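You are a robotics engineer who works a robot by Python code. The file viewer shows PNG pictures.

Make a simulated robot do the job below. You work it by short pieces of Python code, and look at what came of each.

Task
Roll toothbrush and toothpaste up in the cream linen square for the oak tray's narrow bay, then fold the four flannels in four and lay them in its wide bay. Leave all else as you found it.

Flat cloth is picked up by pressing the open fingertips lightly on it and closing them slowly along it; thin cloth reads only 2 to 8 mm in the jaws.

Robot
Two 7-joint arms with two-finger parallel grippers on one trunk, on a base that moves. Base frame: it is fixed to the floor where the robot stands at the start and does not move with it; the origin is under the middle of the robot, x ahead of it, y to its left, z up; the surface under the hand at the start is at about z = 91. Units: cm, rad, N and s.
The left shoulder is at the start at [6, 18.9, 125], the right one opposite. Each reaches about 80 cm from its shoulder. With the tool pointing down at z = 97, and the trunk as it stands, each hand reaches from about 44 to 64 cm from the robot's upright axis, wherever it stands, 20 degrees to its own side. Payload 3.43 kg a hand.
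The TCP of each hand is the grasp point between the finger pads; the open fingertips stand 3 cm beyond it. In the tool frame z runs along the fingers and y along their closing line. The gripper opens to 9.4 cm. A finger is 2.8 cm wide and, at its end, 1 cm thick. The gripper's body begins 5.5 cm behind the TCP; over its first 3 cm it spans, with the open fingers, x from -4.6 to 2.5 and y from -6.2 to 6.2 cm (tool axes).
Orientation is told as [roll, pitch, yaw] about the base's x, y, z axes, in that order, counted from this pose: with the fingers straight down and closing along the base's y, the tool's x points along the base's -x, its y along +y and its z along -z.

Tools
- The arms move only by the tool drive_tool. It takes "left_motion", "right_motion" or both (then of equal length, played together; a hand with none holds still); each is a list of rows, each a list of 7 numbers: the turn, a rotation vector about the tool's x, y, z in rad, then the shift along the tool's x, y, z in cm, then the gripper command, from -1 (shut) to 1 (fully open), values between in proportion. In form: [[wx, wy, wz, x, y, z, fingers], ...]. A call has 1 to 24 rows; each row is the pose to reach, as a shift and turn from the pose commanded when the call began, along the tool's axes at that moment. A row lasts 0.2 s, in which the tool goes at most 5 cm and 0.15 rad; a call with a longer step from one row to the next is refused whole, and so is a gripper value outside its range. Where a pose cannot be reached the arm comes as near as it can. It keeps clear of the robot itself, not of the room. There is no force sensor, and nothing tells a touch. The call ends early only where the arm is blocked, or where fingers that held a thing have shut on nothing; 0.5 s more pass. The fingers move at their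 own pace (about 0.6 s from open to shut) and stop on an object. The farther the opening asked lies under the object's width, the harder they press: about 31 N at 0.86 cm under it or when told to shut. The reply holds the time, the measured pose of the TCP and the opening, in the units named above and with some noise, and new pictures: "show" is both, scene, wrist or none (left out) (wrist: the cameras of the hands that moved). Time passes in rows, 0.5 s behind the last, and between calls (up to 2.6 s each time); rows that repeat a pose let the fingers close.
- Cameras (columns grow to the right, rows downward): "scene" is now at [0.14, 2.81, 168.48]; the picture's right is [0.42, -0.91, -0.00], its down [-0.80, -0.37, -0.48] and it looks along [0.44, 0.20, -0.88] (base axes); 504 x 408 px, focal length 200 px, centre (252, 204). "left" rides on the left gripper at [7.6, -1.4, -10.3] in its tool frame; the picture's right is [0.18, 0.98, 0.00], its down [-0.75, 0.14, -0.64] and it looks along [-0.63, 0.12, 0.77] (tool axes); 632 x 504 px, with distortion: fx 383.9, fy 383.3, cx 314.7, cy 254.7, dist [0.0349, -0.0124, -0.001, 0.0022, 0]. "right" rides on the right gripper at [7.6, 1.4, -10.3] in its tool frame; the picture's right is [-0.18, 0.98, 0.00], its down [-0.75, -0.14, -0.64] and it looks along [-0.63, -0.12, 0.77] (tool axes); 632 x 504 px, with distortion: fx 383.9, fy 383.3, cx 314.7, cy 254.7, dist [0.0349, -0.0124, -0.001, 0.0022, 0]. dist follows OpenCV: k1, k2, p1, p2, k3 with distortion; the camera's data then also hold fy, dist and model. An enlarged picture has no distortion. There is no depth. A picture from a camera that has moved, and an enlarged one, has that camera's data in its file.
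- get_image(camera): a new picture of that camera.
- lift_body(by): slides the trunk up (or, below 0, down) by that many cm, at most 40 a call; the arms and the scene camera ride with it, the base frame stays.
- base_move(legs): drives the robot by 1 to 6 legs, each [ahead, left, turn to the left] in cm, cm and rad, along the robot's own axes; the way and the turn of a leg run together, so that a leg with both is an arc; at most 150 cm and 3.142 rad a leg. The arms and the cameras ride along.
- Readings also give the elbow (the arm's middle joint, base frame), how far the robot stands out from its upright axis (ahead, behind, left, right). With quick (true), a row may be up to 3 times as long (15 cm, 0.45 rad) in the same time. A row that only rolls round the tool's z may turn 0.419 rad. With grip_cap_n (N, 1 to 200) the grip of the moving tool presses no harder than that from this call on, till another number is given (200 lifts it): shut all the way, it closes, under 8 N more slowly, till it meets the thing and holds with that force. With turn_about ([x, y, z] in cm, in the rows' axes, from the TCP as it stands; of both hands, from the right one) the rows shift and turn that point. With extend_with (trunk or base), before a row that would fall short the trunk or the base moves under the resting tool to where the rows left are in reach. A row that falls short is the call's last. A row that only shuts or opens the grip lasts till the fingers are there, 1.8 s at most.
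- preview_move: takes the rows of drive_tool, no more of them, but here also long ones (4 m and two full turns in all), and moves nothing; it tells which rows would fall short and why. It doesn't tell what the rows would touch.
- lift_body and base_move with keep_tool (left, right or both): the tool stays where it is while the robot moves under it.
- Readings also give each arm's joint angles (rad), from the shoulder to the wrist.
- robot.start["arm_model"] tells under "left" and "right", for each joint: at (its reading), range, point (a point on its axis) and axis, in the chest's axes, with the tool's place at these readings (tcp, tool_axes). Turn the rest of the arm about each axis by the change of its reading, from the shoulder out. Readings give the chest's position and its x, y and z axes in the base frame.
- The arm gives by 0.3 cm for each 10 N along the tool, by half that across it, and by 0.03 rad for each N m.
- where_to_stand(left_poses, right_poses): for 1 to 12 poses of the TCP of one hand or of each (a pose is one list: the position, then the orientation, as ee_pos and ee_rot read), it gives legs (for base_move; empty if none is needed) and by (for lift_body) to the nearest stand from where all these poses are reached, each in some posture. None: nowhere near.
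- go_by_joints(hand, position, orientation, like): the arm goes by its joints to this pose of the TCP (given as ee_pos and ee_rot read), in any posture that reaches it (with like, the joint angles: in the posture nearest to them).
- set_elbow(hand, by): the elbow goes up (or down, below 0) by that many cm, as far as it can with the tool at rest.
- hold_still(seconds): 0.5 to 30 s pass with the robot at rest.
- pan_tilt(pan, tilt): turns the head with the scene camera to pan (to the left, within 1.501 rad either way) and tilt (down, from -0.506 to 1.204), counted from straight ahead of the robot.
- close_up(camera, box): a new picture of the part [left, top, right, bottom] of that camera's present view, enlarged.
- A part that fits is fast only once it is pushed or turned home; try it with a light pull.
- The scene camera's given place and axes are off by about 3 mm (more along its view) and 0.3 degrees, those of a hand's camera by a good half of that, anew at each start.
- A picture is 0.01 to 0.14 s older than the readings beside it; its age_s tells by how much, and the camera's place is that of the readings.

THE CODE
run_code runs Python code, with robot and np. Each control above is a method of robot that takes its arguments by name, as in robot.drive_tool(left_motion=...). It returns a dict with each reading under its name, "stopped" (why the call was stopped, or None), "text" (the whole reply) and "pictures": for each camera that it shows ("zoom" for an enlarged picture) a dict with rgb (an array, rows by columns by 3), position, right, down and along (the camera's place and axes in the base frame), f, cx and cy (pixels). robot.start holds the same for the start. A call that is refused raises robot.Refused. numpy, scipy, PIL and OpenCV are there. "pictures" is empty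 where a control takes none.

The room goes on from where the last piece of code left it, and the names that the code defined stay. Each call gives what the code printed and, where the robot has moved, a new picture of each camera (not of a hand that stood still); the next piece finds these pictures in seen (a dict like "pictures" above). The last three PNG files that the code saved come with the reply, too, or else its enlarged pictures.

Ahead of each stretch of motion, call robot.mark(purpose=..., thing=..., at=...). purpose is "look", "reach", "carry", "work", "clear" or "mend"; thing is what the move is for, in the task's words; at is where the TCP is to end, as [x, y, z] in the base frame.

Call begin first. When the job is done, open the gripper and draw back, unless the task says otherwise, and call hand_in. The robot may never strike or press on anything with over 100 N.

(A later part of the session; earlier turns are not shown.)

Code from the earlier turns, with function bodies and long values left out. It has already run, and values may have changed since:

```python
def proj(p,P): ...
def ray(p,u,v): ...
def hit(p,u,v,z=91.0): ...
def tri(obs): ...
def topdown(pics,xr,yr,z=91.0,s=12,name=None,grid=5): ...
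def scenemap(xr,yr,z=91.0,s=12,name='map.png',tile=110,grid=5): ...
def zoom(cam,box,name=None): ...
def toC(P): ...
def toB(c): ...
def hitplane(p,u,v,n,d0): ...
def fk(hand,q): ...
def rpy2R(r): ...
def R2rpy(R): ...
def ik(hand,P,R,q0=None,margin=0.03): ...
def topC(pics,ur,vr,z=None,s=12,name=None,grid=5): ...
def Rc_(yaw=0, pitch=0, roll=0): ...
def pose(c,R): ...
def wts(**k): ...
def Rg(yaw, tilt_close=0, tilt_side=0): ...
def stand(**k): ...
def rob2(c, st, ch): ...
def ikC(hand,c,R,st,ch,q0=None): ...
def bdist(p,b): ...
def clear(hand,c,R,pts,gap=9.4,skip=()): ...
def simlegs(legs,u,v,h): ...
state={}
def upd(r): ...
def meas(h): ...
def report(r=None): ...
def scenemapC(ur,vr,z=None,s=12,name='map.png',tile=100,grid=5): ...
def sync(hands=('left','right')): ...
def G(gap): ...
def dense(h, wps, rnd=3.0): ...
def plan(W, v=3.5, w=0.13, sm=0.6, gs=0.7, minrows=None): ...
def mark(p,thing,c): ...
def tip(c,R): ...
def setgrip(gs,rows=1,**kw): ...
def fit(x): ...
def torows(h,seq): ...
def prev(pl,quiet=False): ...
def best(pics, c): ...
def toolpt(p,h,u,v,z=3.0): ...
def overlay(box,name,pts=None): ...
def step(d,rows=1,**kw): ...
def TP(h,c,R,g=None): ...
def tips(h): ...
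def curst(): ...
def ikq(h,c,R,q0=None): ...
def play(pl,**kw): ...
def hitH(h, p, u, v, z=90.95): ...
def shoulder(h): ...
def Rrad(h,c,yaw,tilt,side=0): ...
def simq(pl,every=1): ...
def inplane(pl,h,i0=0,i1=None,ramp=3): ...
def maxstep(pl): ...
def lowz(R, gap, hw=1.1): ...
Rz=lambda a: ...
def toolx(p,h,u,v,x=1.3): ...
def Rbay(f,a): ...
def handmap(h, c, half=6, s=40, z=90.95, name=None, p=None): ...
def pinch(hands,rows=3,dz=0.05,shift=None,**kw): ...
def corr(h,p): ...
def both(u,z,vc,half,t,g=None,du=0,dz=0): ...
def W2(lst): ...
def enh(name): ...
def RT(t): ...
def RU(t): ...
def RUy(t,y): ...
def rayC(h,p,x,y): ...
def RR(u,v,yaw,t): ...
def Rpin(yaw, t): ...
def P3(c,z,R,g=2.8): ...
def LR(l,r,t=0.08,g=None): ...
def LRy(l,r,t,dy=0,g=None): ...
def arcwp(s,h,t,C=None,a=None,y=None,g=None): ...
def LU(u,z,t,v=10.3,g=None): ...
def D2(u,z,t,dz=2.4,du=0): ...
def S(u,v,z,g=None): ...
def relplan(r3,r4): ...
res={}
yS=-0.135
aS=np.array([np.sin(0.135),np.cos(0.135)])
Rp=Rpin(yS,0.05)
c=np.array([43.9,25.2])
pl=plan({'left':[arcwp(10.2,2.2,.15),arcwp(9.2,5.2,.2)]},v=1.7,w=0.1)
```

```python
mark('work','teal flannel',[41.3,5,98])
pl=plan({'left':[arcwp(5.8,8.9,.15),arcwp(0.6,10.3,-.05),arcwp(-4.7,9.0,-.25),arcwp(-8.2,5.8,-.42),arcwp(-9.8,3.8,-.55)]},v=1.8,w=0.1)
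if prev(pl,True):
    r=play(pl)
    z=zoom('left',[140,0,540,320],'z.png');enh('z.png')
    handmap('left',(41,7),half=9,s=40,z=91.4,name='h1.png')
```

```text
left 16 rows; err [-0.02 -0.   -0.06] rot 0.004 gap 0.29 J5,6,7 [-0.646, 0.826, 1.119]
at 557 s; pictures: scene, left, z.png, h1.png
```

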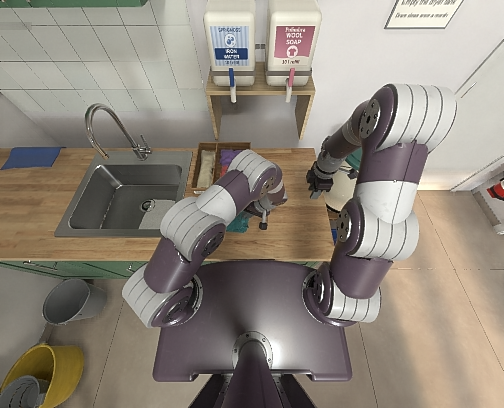

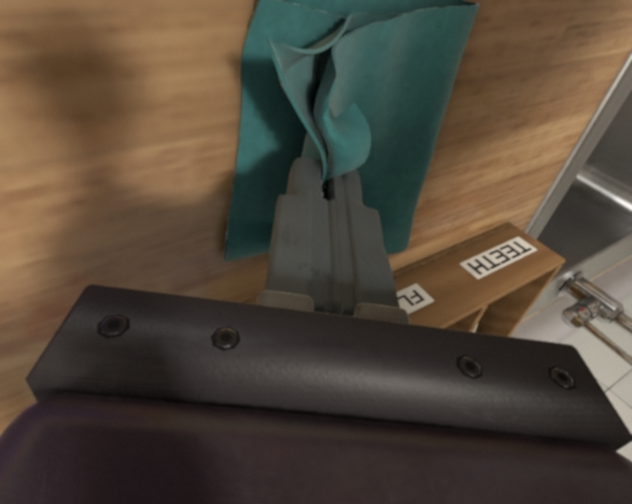

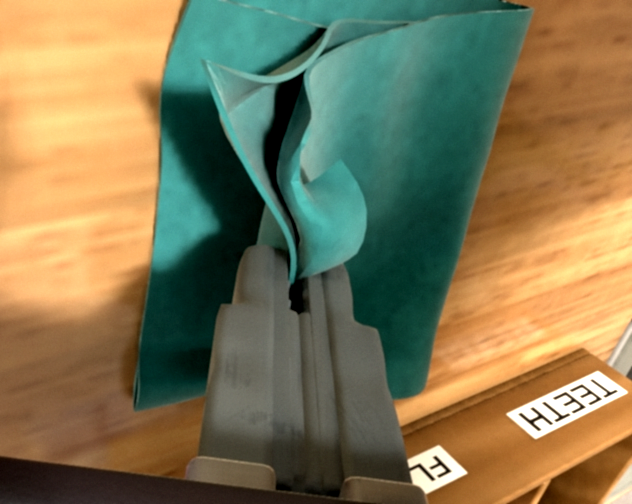

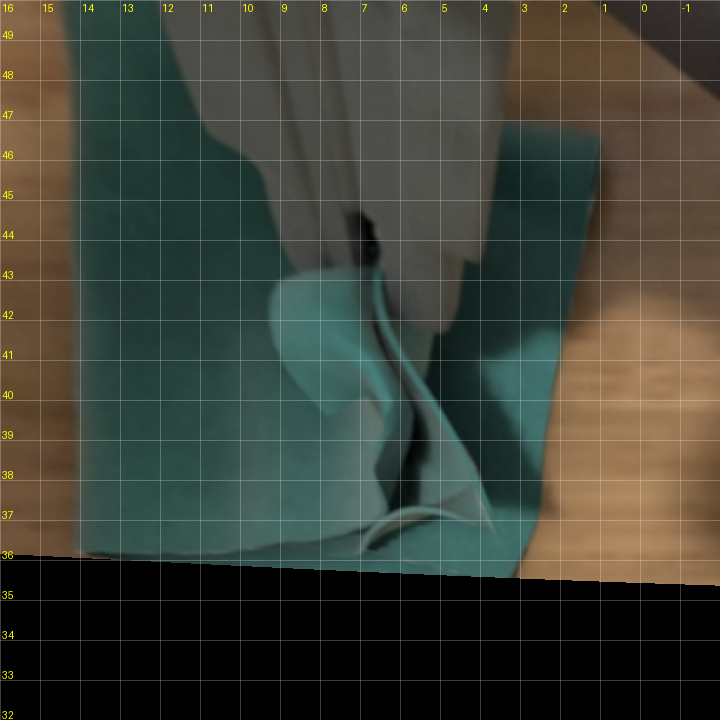

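```python
mark('work','teal flannel',[41,1.2,95.3])
pl=plan({'left':[arcwp(-10.7,2.7,-.6),arcwp(-11.3,1.8,-.62),arcwp(-11.7,1.9,-.62,g=G(1.5)),arcwp(-14.4,2.2,-.52,g=G(1.6)),arcwp(-14.6,5.5,-.3,g=G(1.8)),arcwp(-1,8,0.05,g=G(3.0))]},v=[1.1,1,1,1.3,2,3],w=0.12,gs=0.4,minrows=[1,1,2,1,1,1])
if prev(pl,True):
    r=play(pl)
    handmap('left',(41,8),half=9,s=40,z=91.5,name='h1.png')
    _=scenemapC((30,54),(-4,22),s=32,name='map.png',grid=2)
```

```text
left 15 rows; err [0.01 0.01 0.  ] rot 0.006 gap 2.94 J5,6,7 [0.162, 0.304, -0.138]
at 561 s; pictures: scene, left, h1.png, map.png
```

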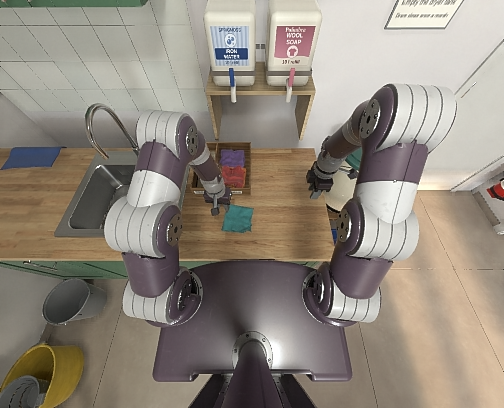

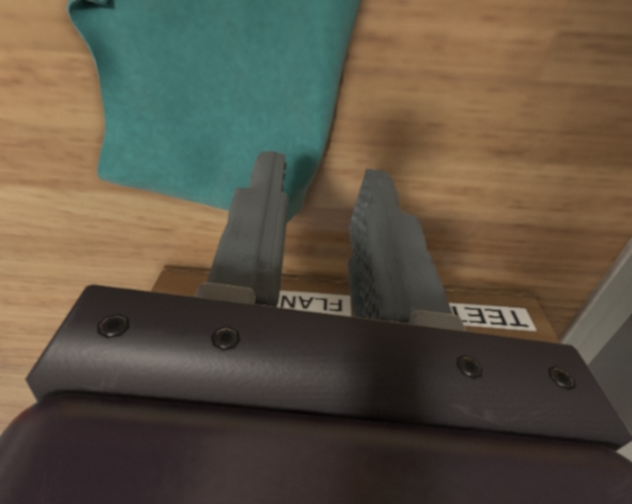

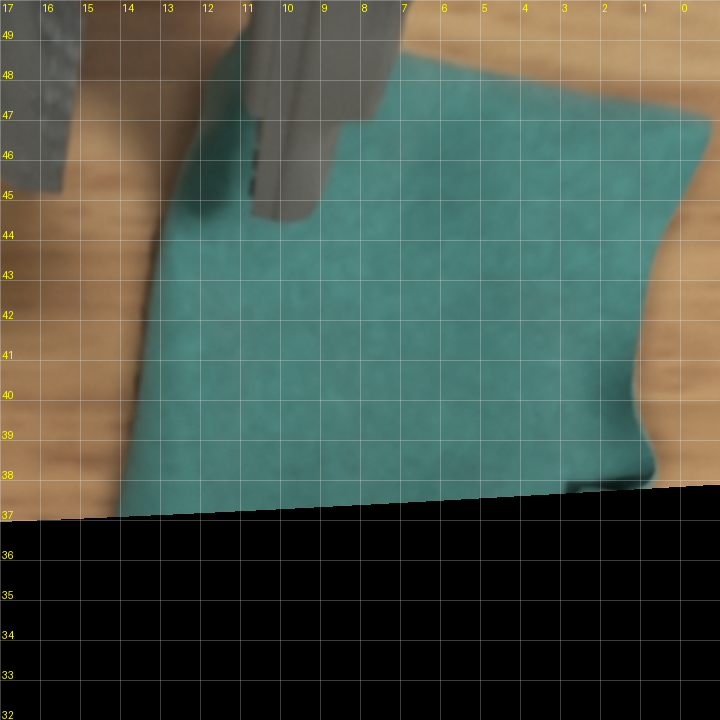

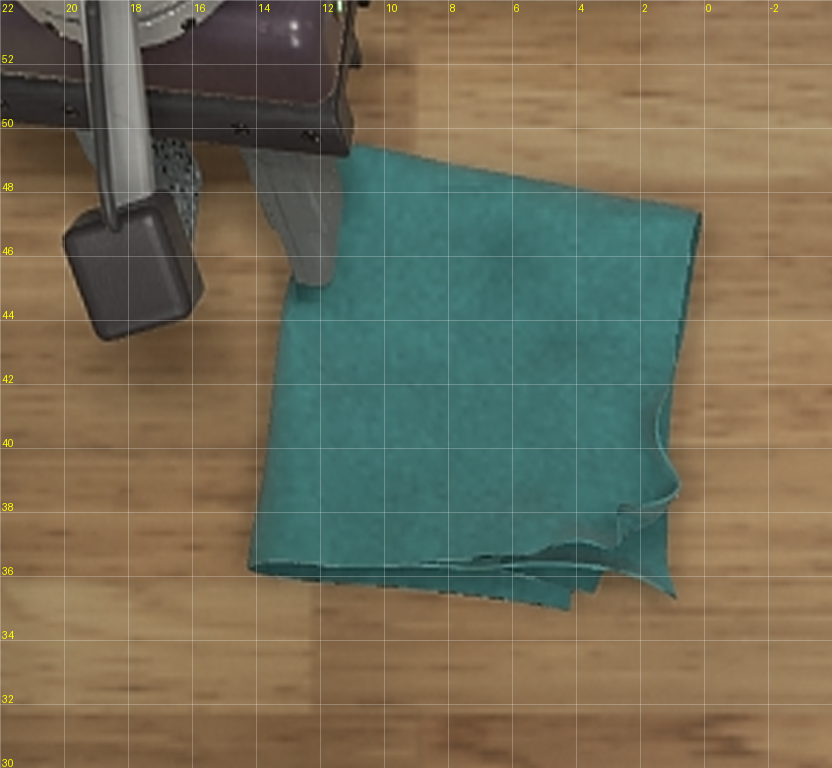

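```python
yP=-0.16;aP=np.array([np.sin(0.16),np.cos(0.16)])
Ed=np.array([42.6,13.3]);c=Ed-1.0*aP
Rp=Rpin(yP,0.14)
mark('reach','teal flannel',[c[0],c[1],94.2])
pl=plan({'left':[TP('left',[c[0],c[1]+0.1,93.6],Rp,G(2.9)),TP('left',[c[0],c[1],92.2],Rp,G(2.9)),TP('left',[c[0],c[1],91.0],Rp,G(2.9))]},v=[2.2,1.2,0.7])
r=play(pl);print(tips('left'))
z=zoom('left',[200,40,440,260],'z0.png');enh('z0.png')
```

```text
left 7 rows; err [0.04 0.02 0.16] rot 0.004 gap 2.94 J5,6,7 [0.578, 0.255, -0.613]
[42.48 12.34 91.16]
at 563 s; pictures: scene, left, z0.png
```

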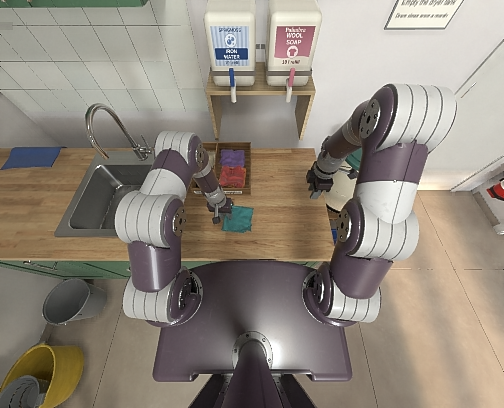

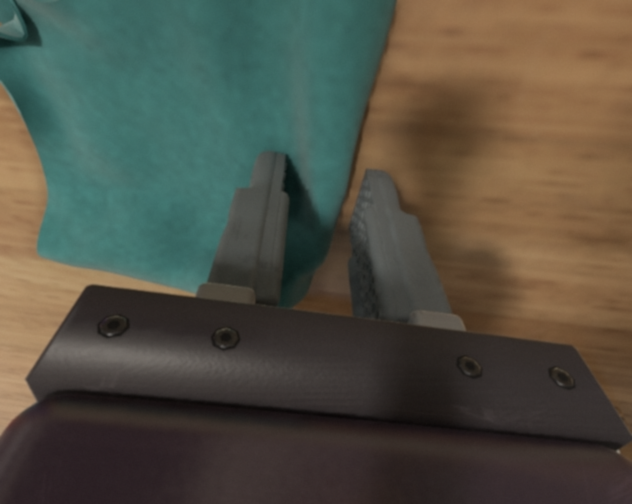

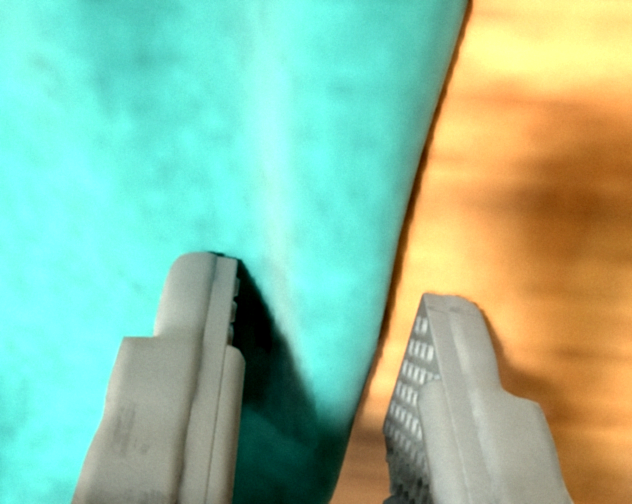

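```python
mark('carry','teal flannel',[42.4,11.8,94])
r=pinch(['left'],rows=4,dz=-0.15,shift={'left':[-0.6*aP[0],-0.6*aP[1],0]},grip_cap_n=30)
z=zoom('left',[200,0,460,230],'z0.png');enh('z0.png');print(tips('left'))
if state['left_finger_gap']>0.25:
    mark('carry','teal flannel',[46,9,112])
    pl=plan({'left':[TP('left',[42.3,11.2,95],Rpin(yP,0.13)),TP('left',[42.2,9,101],Rpin(-0.12,0.05)),TP('left',[46,9,109],Rc_(0.05,0.05))]},v=[1.4,1.9,2.3])
    if prev(pl,True):
        r=play(pl)
        z=zoom('left',[160,0,500,270],'z.png');enh('z.png')
        zs=zoom('scene',[205,170,265,218],'z2.png');enh('z2.png')
```

```text
left 5 rows; err [0.07 0.16 0.37] rot 0.005 gap 0.86 J5,6,7 [0.597, 0.253, -0.616]
[42.43 11.87 91.22]
left 12 rows; err [-0.07  0.02 -0.1 ] rot 0.006 gap 0.7 J5,6,7 [-0.033, 0.578, 0.353]
at 568 s; pictures: scene, left, z0.png, z.png, z2.png
```

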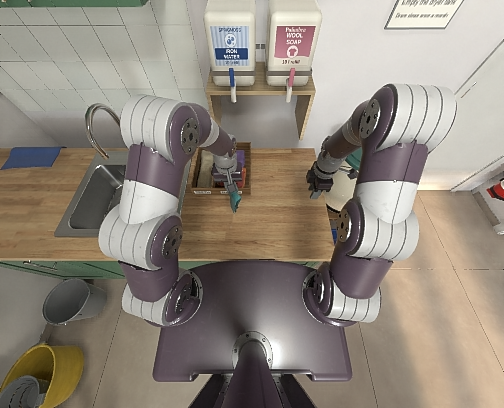

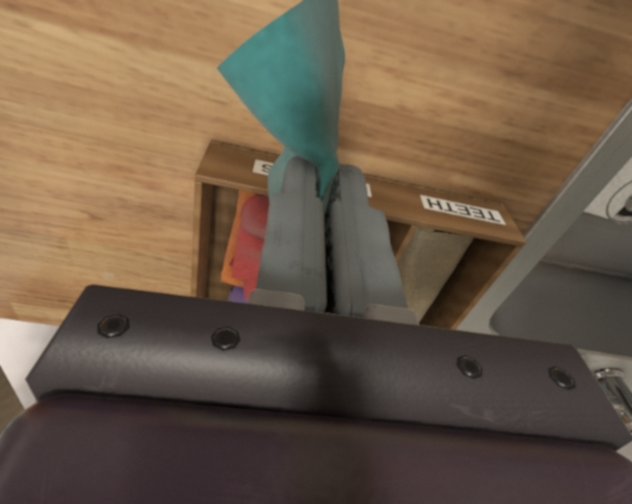

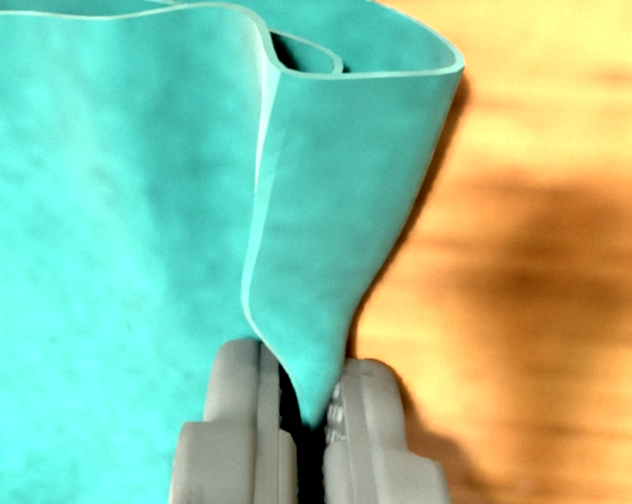

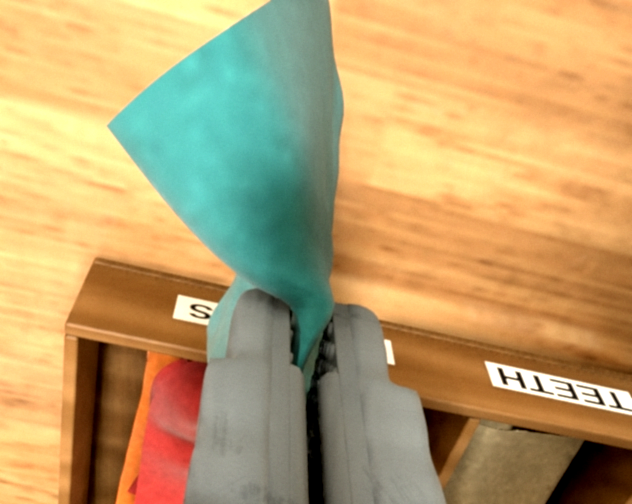

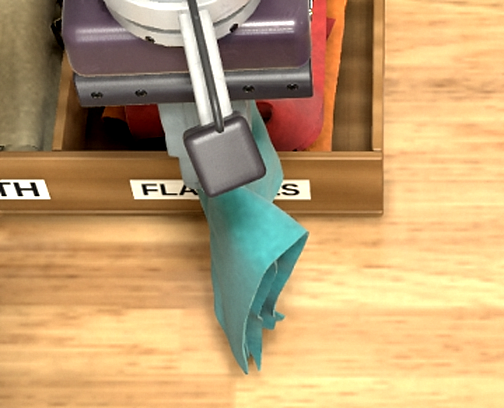

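```python
mark('carry','teal flannel',[77,11,110])
pl=plan({'left':[TP('left',[51,10,113],Rrad('left',[51,10],0.6,0.12)),TP('left',[61,10.5,113.5],Rrad('left',[61,10.5],1.2,0.33)),TP('left',[71,10.8,111.5],Rrad('left',[71,10.8],np.pi/2,0.62)),TP('left',[78.5,10.8,107.8],Rrad('left',[78.5,10.8],np.pi/2,0.82))]},v=2.2,w=0.11)
simq(pl,5)
if prev(pl,True):
    r=play(pl)
    z=zoom('left',[130,0,530,320],'z.png');enh('z.png')
    zs=zoom('scene',[205,125,265,185],'z2.png');enh('z2.png')
```

```text
left 0 [ 47.07   9.08 112.54] 0.0 [-0.26  0.46  0.29  1.74 -0.02  0.59  0.37]
left 5 [ 51.72  10.07 116.12] 0.0 [-0.21  0.49  0.22  1.63  0.    0.67  0.81]
left 10 [ 59.42  10.57 116.51] 0.0 [-0.16  0.63  0.18  1.45  0.02  0.59  1.26]
left 15 [ 69.12  10.99 114.42] 0.0 [-0.13  0.84  0.16  1.23  0.02  0.32  1.65]
left 20 [ 77.17  11.07 110.08] 0.0 [-0.12  1.16  0.11  0.92  0.01  0.14  1.69]
left 21 rows; err [-0.02 -0.07 -0.02] rot 0.003 gap 0.35 J5,6,7 [-0.023, 0.12, 1.716]
at 574 s; pictures: scene, left, z.png, z2.png
```

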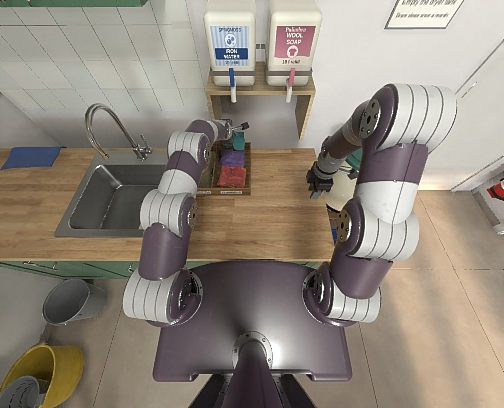

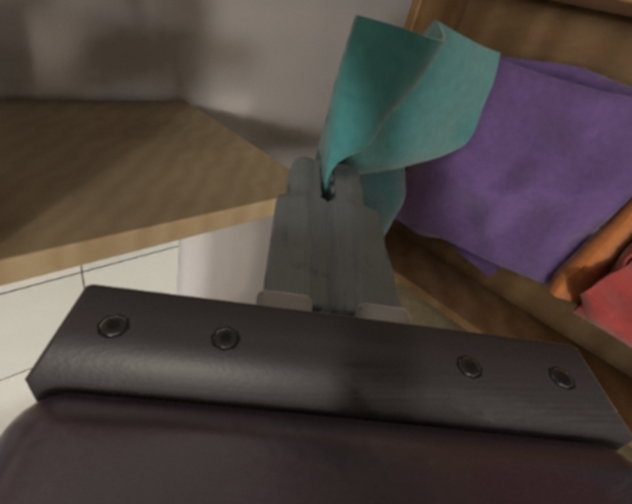

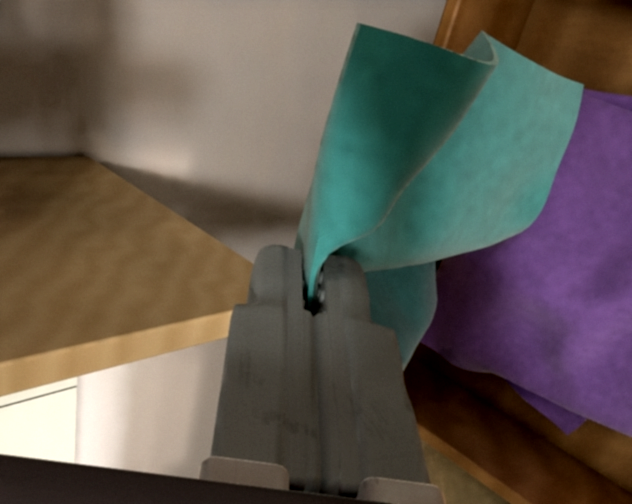

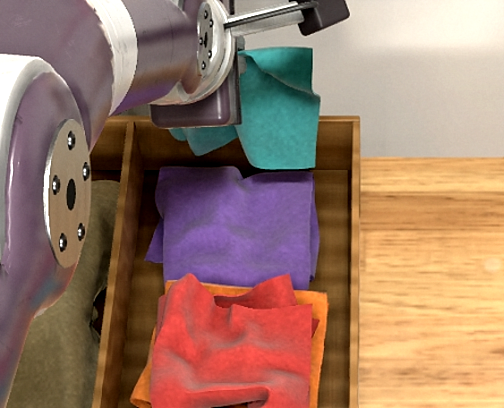

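```python
zl=corr('left',z);T=tips('left');print(T)
for nm,a,b in [('B',(315,168),(583,85)),('mid',(252,166),(535,222)),('kink',(320,97),(484,32)),('spine',(312,48),(359,24)),('purple far right',(312,172),(632,96))]:
    X,e=tri([(zs,*a),(zl,*b)]);print(nm,toC(X),toC(X)-T,e)
for zz in(96,98,100,102):
    print(zz,toC(hit(zs,195,155,zz)),toC(hit(zs,170,131,zz)),toC(hit(zl,437,300,zz)),toC(hit(zl,402,370,zz)))
```

```text
[ 78.48  10.73 107.78]
B [78.43  4.94 96.96] [ -0.05  -5.79 -10.83] [array([-1.2,  0.1]), array([ 1.2, -2.9])]
mid [77.78  9.35 97.72] [ -0.7   -1.38 -10.06] [array([2.6, 1. ]), array([-4.2,  5.3])]
kink [ 78.36   4.31 103.95] [-0.12 -6.42 -3.84] [array([-0.7,  0.1]), array([ 0.5, -2.2])]
spine [ 78.69   4.72 108.  ] [ 0.21 -6.01  0.21] [array([-0.5,  0.1]), array([ 0.3, -1.6])]
purple far right [76.3   4.94 98.69] [-2.18 -5.79 -9.09] [array([0.5, 0. ]), array([-0.8,  1.7])]
96 [80.74 14.21 96.  ] [83.31 16.34 96.  ] [80.9  13.99 96.  ] [81.27 17.81 96.  ]
98 [78.71 13.86 98.  ] [81.22 15.93 98.  ] [79.92 13.14 98.  ] [80.25 16.62 98.  ]
100 [ 76.69  13.51 100.  ] [ 79.12  15.52 100.  ] [ 78.94  12.29 100.  ] [ 79.24  15.43 100.  ]
102 [ 74.66  13.16 102.  ] [ 77.03  15.12 102.  ] [ 77.95  11.44 102.  ] [ 78.22  14.24 102.  ]
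at 574 s; pictures: none, as the robot has not moved
```

```python
mark('carry','teal flannel',[70.3,10.9,97.2])
v0=10.9
pl=plan({'left':[LU(80.6,106.2,.87,v0),LU(82,104.6,.9,v0),LU(81.2,103.2,.88,v0),LU(78.6,101.2,.8,v0),LU(75.8,98.6,.7,v0),LU(73.4,96.2,.62,v0),LU(72.2,95.0,.58,v0)]},v=1.3)
simq(pl,4)
if prev(pl,True):
    r=play(pl)
    z=zoom('left',[60,0,520,366],'z.png');enh('z.png')
    zs=zoom('scene',[205,135,265,195],'z2.png');enh('z2.png')
```

```text
left 0 [ 77.58  11.09 109.73] 0.0 [-0.12  1.18  0.12  0.87  0.    0.14  1.69]
left 4 [ 80.1   11.17 105.96] 0.0 [-0.11  1.42  0.04  0.65  0.    0.14  1.68]
left 8 [ 76.32  11.15 102.59] 0.0 [-0.12  1.32  0.12  0.8   0.    0.13  1.69]
left 12 [72.66 11.13 99.01] 0.0 [-0.13  1.3   0.16  0.88  0.    0.18  1.7 ]
left 14 [71.42 11.12 97.74] 0.0 [-0.13  1.3   0.17  0.9   0.    0.2   1.7 ]
left 15 rows; err [-0.06 -0.06 -0.06] rot 0.004 gap 0.35 J5,6,7 [-0.002, 0.176, 1.703]
at 577 s; pictures: scene, left, z.png, z2.png
```

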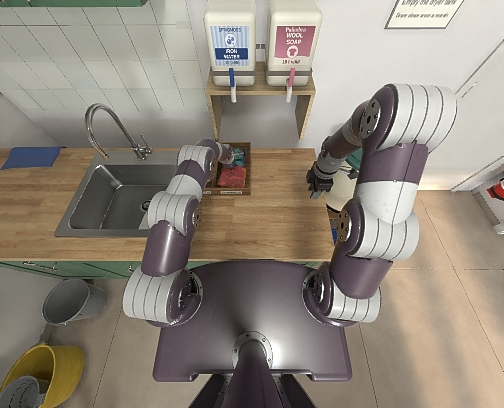

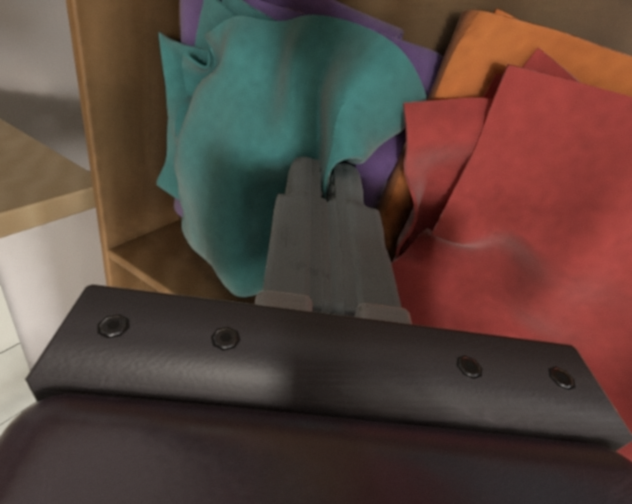

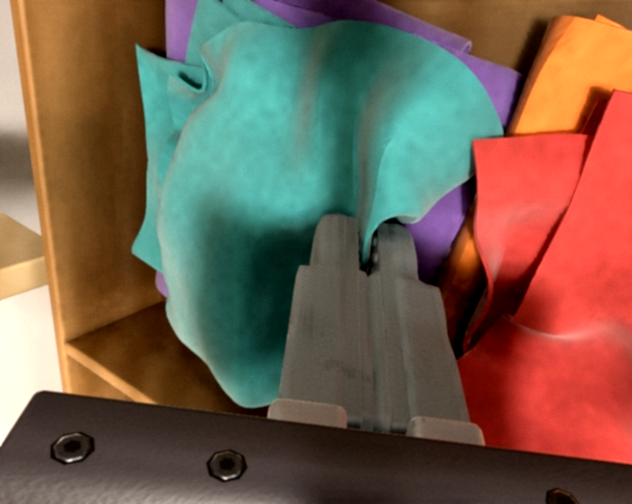

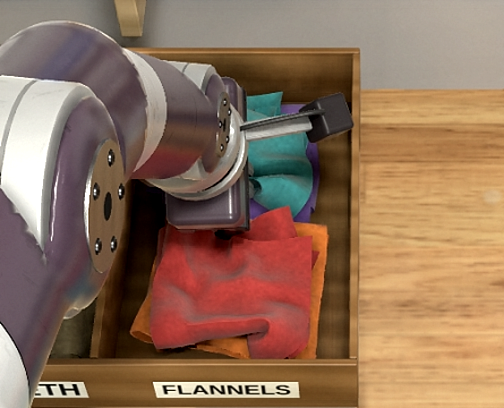

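```python
mark('carry','teal flannel',[68.6,10.9,97.8])
pl=plan({'left':[LU(70.2,95.3,.55,v0)]},v=0.8)
r=play(pl)
z=zoom('left',[60,0,520,366],'z.png');enh('z.png')
zs=zoom('scene',[205,135,265,195],'z2.png');enh('z2.png')
```

```text
left 4 rows; err [ 0.02  0.   -0.04] rot 0.003 gap 0.35 J5,6,7 [0.01, 0.155, 1.695]
at 579 s; pictures: scene, left, z.png, z2.png
```

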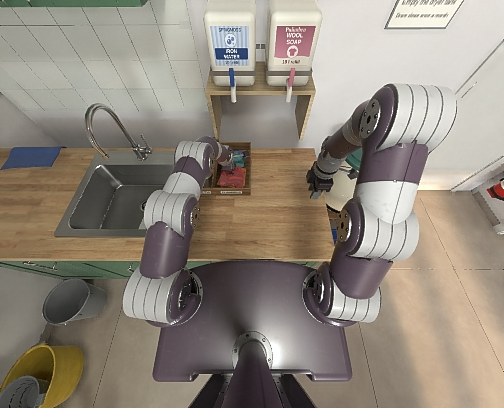

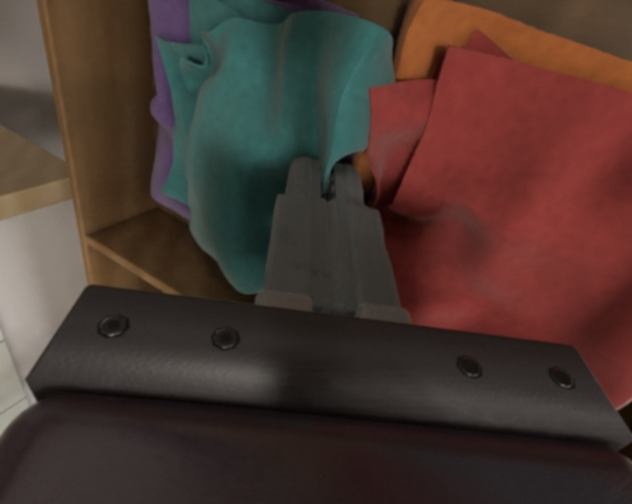

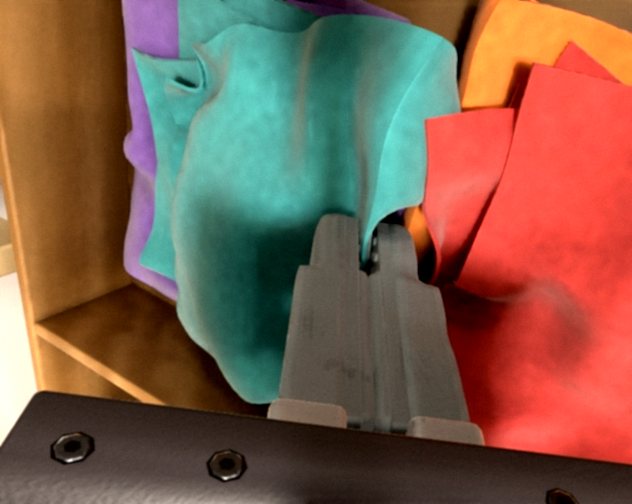

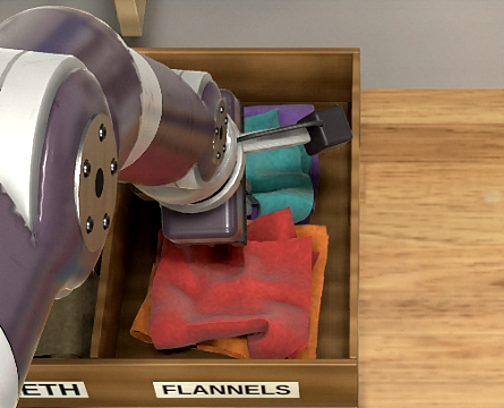

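```python
mark('clear','teal flannel',[48,24,112])
pl=plan({'left':[LU(70.7,95.2,.55,v0),LU(70.7,95.5,.55,v0,g=G(1.8)),LU(68.8,99,.5,v0,g=G(2.0)),LU(62,105,.3,14,G(2.0)),TP('left',[48,26,109],Rrad('left',[48,26],1.2,0.05),G(2.0))]},v=[1,1,1.5,3,4],gs=0.4,w=0.14,minrows=[1,2,1,1,1])
if prev(pl,True):
    r=play(pl)
    _=scenemapC((52,88),(-2,32),z=94,s=26,name='map.png',grid=2,tile=60)
    zs=zoom('scene',[212,140,256,176],'z2.png');enh('z2.png')
```

```text
left 15 rows; err [ 0.02 -0.    0.03] rot 0.003 gap 2.05 J5,6,7 [0.005, 0.611, 1.04]
at 582 s; pictures: scene, left, map.png, z2.png
```

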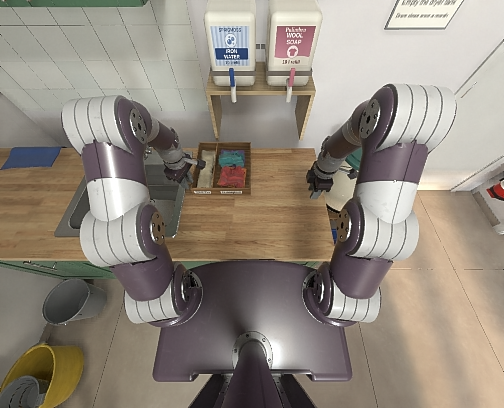

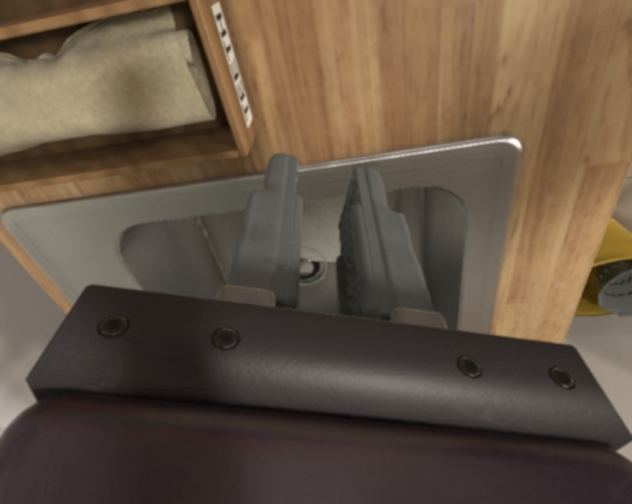

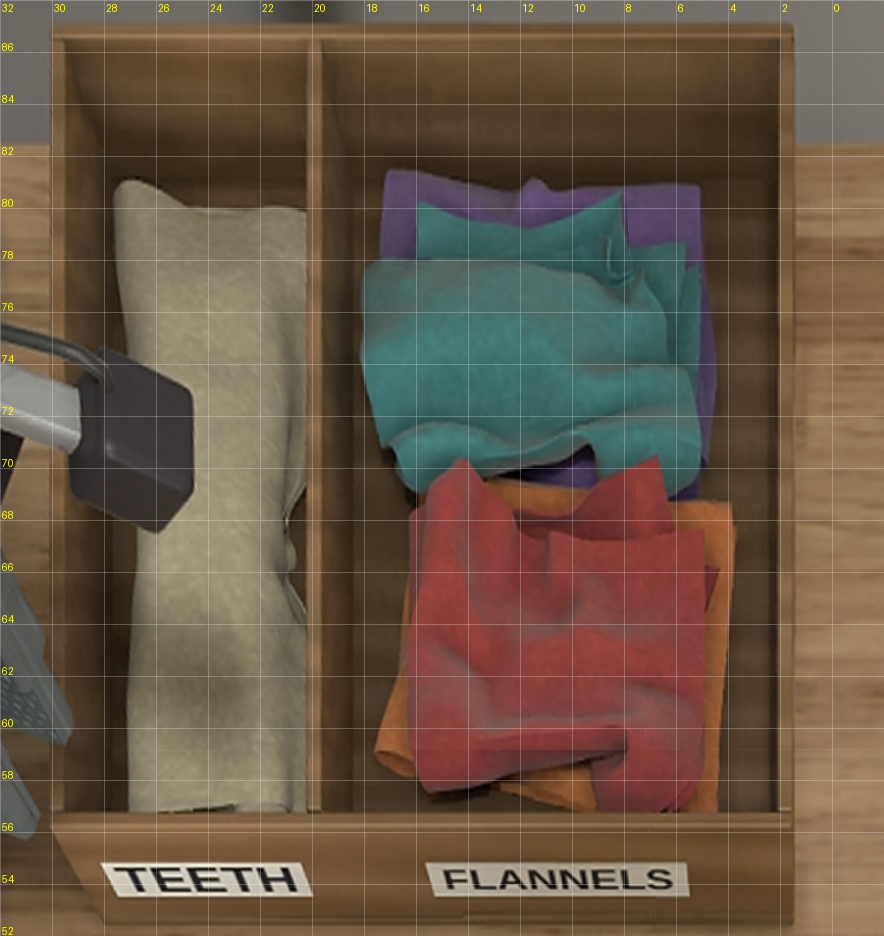

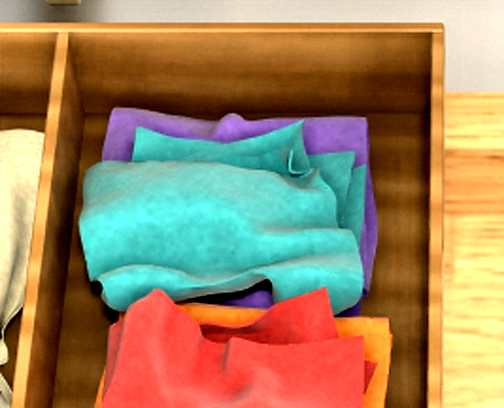

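```python
mark('look','flannels',[69,9.5,107])
pl=plan({'left':[LU(60,107,.3,14,G(7)),LU(68,105,.5,9.5,G(9.2))]},v=3.5,gs=0.4)
pics=[]
if prev(pl,True):
    r=play(pl);pics.append(corr('left',robot.get_image(camera='left')['pictures']['left']))
    za=corr('left',zoom('left',[110,0,520,327],'z.png'))
    pl=plan({'left':[LU(72.5,104.5,.55,9.5)]},v=2.5)
    r=play(pl);pics.append(corr('left',robot.get_image(camera='left')['pictures']['left']))
    zb=corr('left',zoom('left',[110,0,520,327],'z3.png'))
```

```text
left 9 rows; err [-0.06 -0.08 -0.01] rot 0.006 gap 9.22 J5,6,7 [-0.028, 0.305, 1.766]
left 3 rows; err [-0.03  0.01 -0.03] rot 0.003 gap 9.22 J5,6,7 [-0.007, 0.367, 1.733]
at 585 s; pictures: scene, left, z.png, z3.png
```

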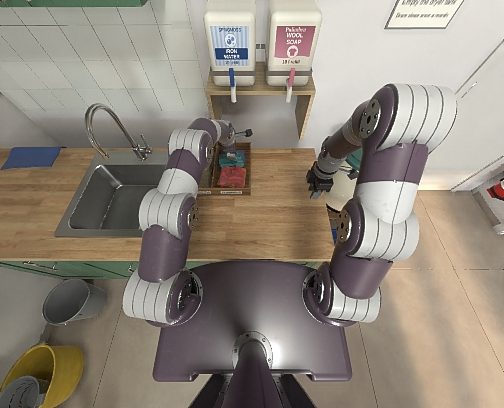

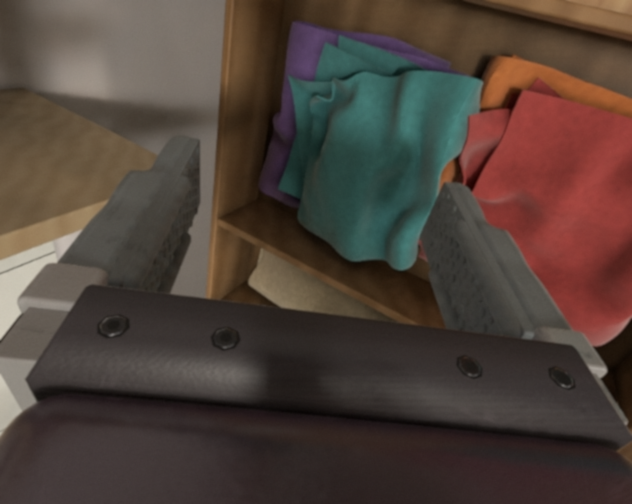

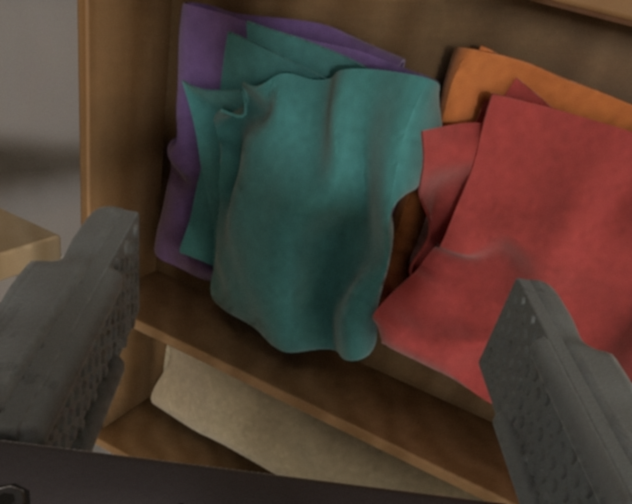

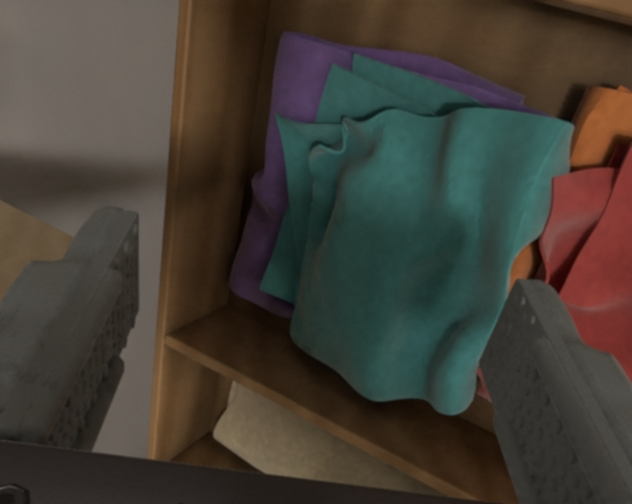

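```python
report()
from PIL import Image
p=robot.get_image(camera='left')['pictures']['left']
Image.fromarray(p['rgb']).resize((1264,1008),Image.LANCZOS).save('l.png')
p2=robot.get_image(camera='scene')['pictures']['scene']
Image.fromarray(p2['rgb']).resize((1008,816),Image.LANCZOS).save('s.png')
```

```text
t=585.3 stop=None base=[1.93 0.68],-0.003 chest z=129.06
 left: [ 71.77   9.75 107.26] z[ 0.52 -0.08 -0.85] x[-0.02 -1.    0.08] gap 9.22 q[-0.16  1.07  0.18  0.98 -0.01  0.37  1.73] el[ 37.62  15.   138.6 ]
 right: [ 43.91 -22.08 111.98] z[ 0.    0.01 -1.  ] x[ 0. -1. -0.] gap 2.69 q[ 0.12  0.51  0.06  2.05  0.01  0.51 -1.7 ] el[ 27.14 -20.3  154.38]
at 585 s; pictures: l.png, s.png
```

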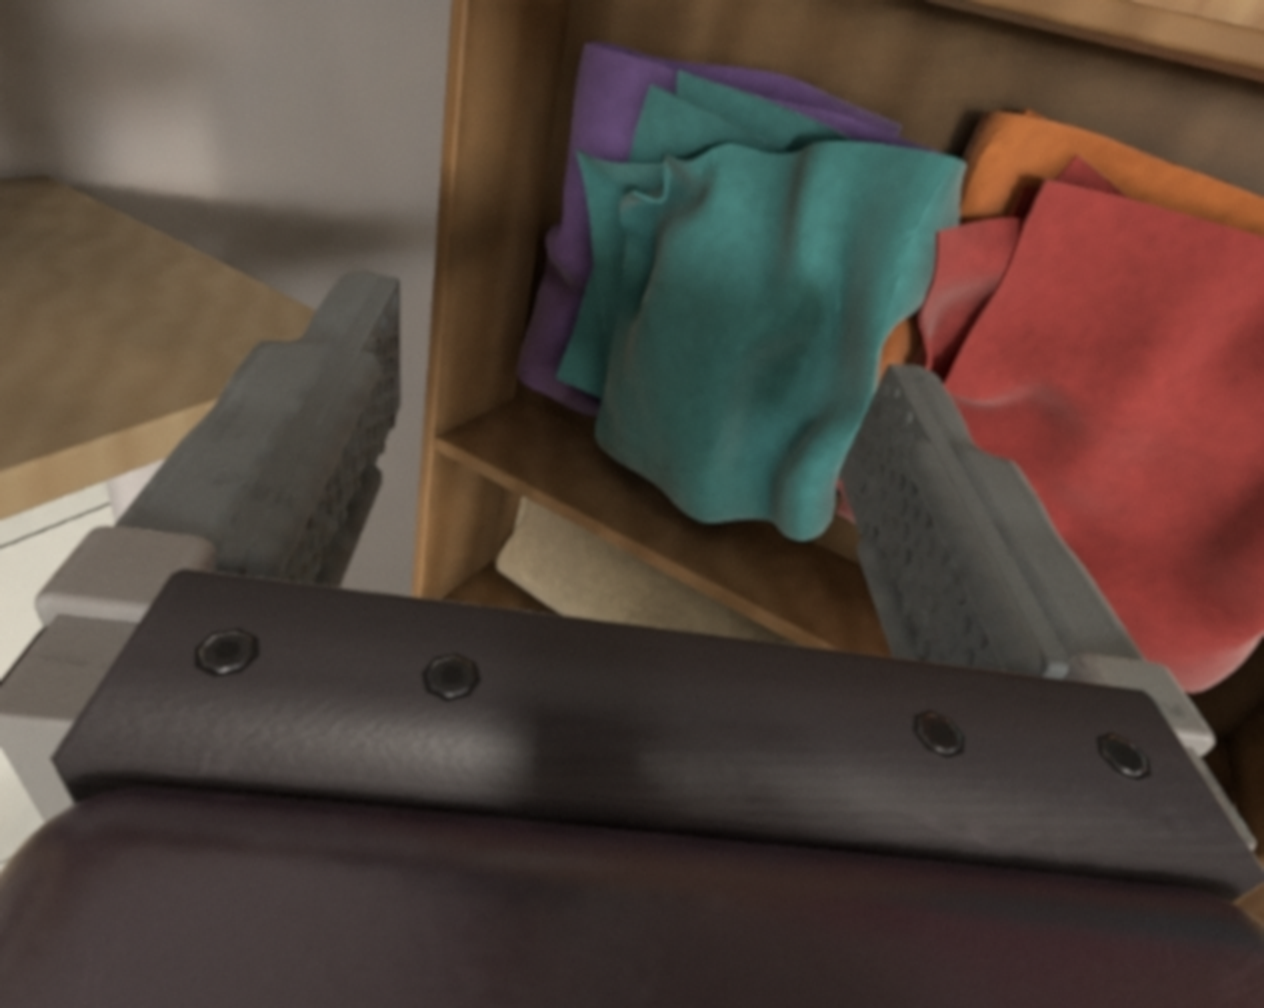

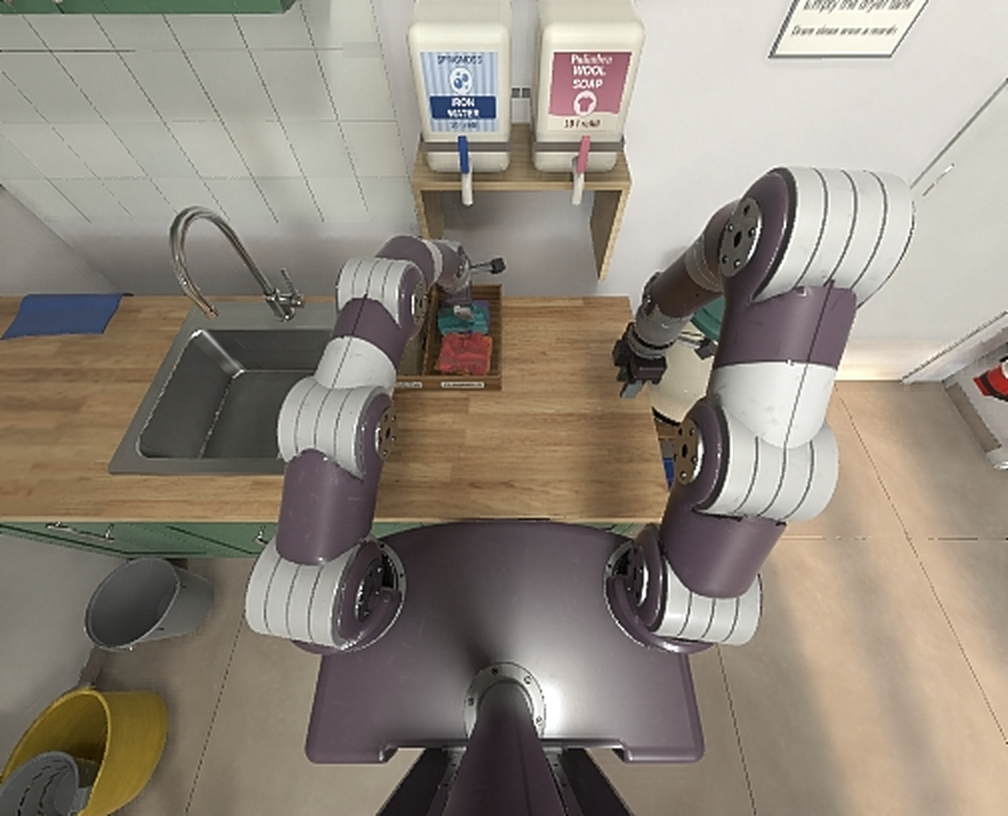

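```python
def sv(p,name,s=1):
    a=p['rgb']; im=Image.fromarray(a)
    if s!=1: im=im.resize((int(a.shape[1]*s),int(a.shape[0]*s)),Image.LANCZOS)
    im.save(name)
for z in (za,zb):
    print({k:(np.round(v,2) if k!='rgb' else v.shape) for k,v in z.items() if k in('rgb','position','right','down','along','f','cx','cy')})
sv(za,'za.png',1.5); sv(zb,'zb.png',1.5)
```

```text
{'position': array([ 61.6 ,  13.86, 117.97]), 'right': array([-0.82, -0.35, -0.45]), 'down': array([-0.55,  0.71,  0.44]), 'along': array([ 0.16,  0.61, -0.78]), 'f': np.float64(597.3), 'cx': np.float64(316.5), 'cy': np.float64(391.3), 'rgb': (504, 632, 3)}
{'position': array([ 65.38,  14.7 , 117.26]), 'right': array([-0.8 , -0.35, -0.49]), 'down': array([-0.57,  0.71,  0.41]), 'along': array([ 0.2 ,  0.61, -0.77]), 'f': np.float64(597.3), 'cx': np.float64(316.5), 'cy': np.float64(391.3), 'rgb': (504, 632, 3)}
at 585 s; pictures: za.png, zb.png
```

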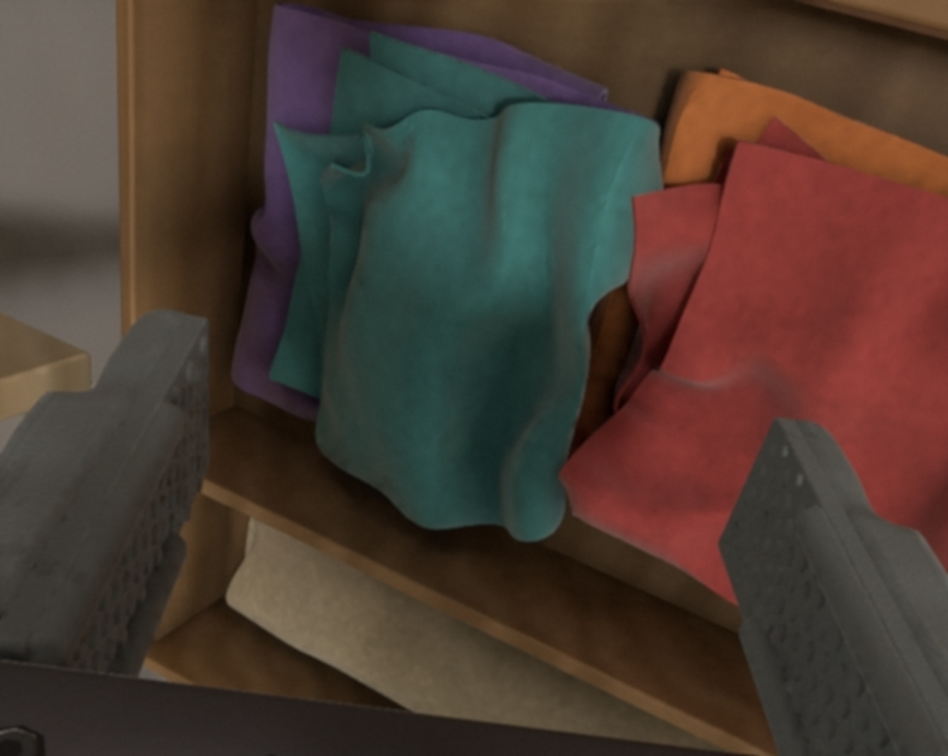

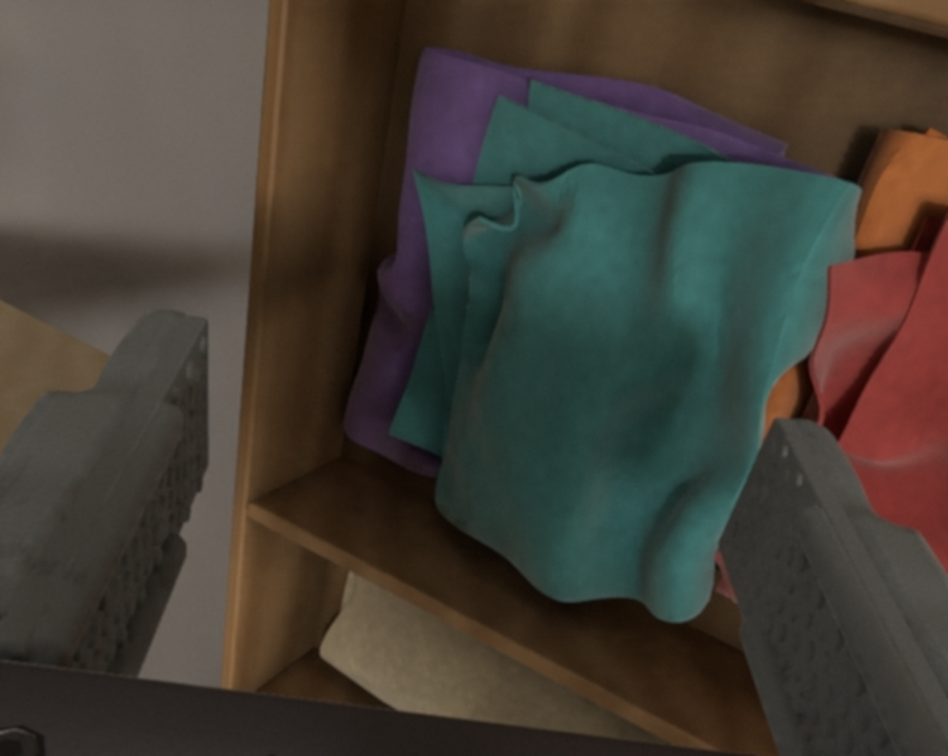

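```python
pts={'teal spine left end':((531,540),(682,621)),
'teal left mid':((428,527),(562,601)),
'teal far-left':((317,436),(436,497)),
'teal corner A':((275,122),(414,170)),
'teal corner B':((342,50),(498,97)),
'teal corner C':((371,32),(529,82)),
'teal curl':((367,127),(516,179)),
'teal right wave':((430,110),(588,164)),
'teal spine right':((659,125),(860,187)),
'red corner':((634,196),(830,266)),
'purple corner':((278,6),(428,47)),
'teal under corner':((270,378),(390,433)),
}
for k,(a,b) in pts.items():
    r=tri([(za,a[0]/1.5,a[1]/1.5),(zb,b[0]/1.5,b[1]/1.5)])
    try:
        P=r[0] if isinstance(r,tuple) else r
        print(k,np.round(toC(P),1), r[1:] if isinstance(r,tuple) else '')
    except Exception as e: print(k,r,e)
```

```text
teal spine left end [69.3 16.3 96.3] ([array([ 0.3, -0.4]), array([-0.3,  0.5])],)
teal left mid [72.7 17.7 96. ] ([array([-0.1,  0.3]), array([ 0.1, -0.3])],)
teal far-left [78.5 17.6 93.8] ([array([-0.4,  0.9]), array([ 0.5, -0.8])],)
teal corner A [82.1  8.5 92.6] ([array([0. , 0.3]), array([ 0. , -0.2])],)
teal corner B [79.4  5.9 93.3] ([array([ 0.1, -0.3]), array([-0.1,  0.4])],)
teal corner C [78.9  5.4 92.8] ([array([-0. ,  0.9]), array([ 0.2, -0.8])],)
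teal curl [78.7  7.8 92.7] ([array([-0. ,  0.5]), array([ 0.1, -0.4])],)
teal right wave [76.7  6.8 92.7] ([array([-0.1,  0.7]), array([ 0.2, -0.6])],)
teal spine right [69.7  5.4 94. ] ([array([ 0.2, -0.2]), array([-0.1,  0.3])],)
red corner [69.5  6.9 95.1] ([array([-0.1,  0.5]), array([ 0.2, -0.4])],)
purple corner [82.3  5.4 92.6] ([array([ 0.1, -1. ]), array([-0.2,  1.1])],)
teal under corner [80.8 16.3 93.7] ([array([-0. ,  0.3]), array([ 0.1, -0.2])],)
at 585 s; pictures: none, as the robot has not moved
```

```python
import cv2
from scipy import ndimage as ndi
print(type(pics), len(pics))
def projv(p,P):
    d=P-np.array(p['position']); x=d@np.array(p['right']); y=d@np.array(p['down']); z=d@np.array(p['along'])
    return p['cx']+p['f']*x/z, p['cy']+p['f']*y/z
print(toB([70,10,93]), toB([80,10,93]), toB([70,20,93]))
o=np.array(toB([0,0,0]),float); A=np.stack([np.array(toB(e),float)-o for e in np.eye(3)],1)
def toBv(P): return P@A.T+o
Ai=np.linalg.inv(A)
def toCv(P): return (P-o)@Ai.T
def sweep(pa,pb,zs,win=15):
    H,W=pa['rgb'].shape[:2]
    xx,yy=np.meshgrid(np.arange(W),np.arange(H))
    d=((xx-pa['cx'])/pa['f'])[...,None]*np.array(pa['right'])+((yy-pa['cy'])/pa['f'])[...,None]*np.array(pa['down'])+np.array(pa['along'])
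    dC=d@Ai.T; c=toCv(np.array(pa['position']))
    def hp(im):
        g=np.log(im.astype(np.float32).mean(2)+5); return cv2.GaussianBlur(g,(0,0),1.0)-cv2.GaussianBlur(g,(0,0),5)
    ga,gb=hp(pa['rgb']),hp(pb['rgb'])
    S=[]
    bl=lambda a: cv2.GaussianBlur(a,(0,0),win/2)
    va=bl(ga*ga)
    for z in zs:
        t=(z-c[2])/dC[...,2]; P=toBv(c+dC*t[...,None])
        x,y=projv(pb,P)
        w=cv2.remap(gb,x.astype(np.float32),y.astype(np.float32),cv2.INTER_LINEAR)
        S.append(bl(ga*w)/np.sqrt(va*bl(w*w)+1e-12))
    S=np.array(S); k=S.argmax(0); Z=zs[k]
    t=(Z-c[2])/dC[...,2]; return c+dC*t[...,None],S.max(0)
zs=np.arange(90.5,99,.1)
P,sc=sweep(zb,za,zs,win=14)
col=cv2.applyColorMap(np.clip((P[...,2]-91)/7*255,0,255).astype(np.uint8),cv2.COLORMAP_TURBO)[...,::-1].copy()
col[sc<.5]=0
im=(0.55*col+0.6*zb['rgb']).clip(0,255).astype(np.uint8)
im=cv2.resize(im,None,fx=2,fy=2)
for y in range(60,420,30):
    for x in range(230,630,40):
        if sc[y,x]>.5:
            cv2.putText(im,'%.1f'%(P[y,x,2]-90),(2*x-12,2*y+4),cv2.FONT_HERSHEY_SIMPLEX,.45,(255,255,255),1,cv2.LINE_AA)
Image.fromarray(im).save('h.png')
```

```text
<class 'list'> 2
[67.15 22.17 93.  ] [76.99 23.93 93.  ] [65.38 32.01 93.  ]
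at 585 s; pictures: h.png
```

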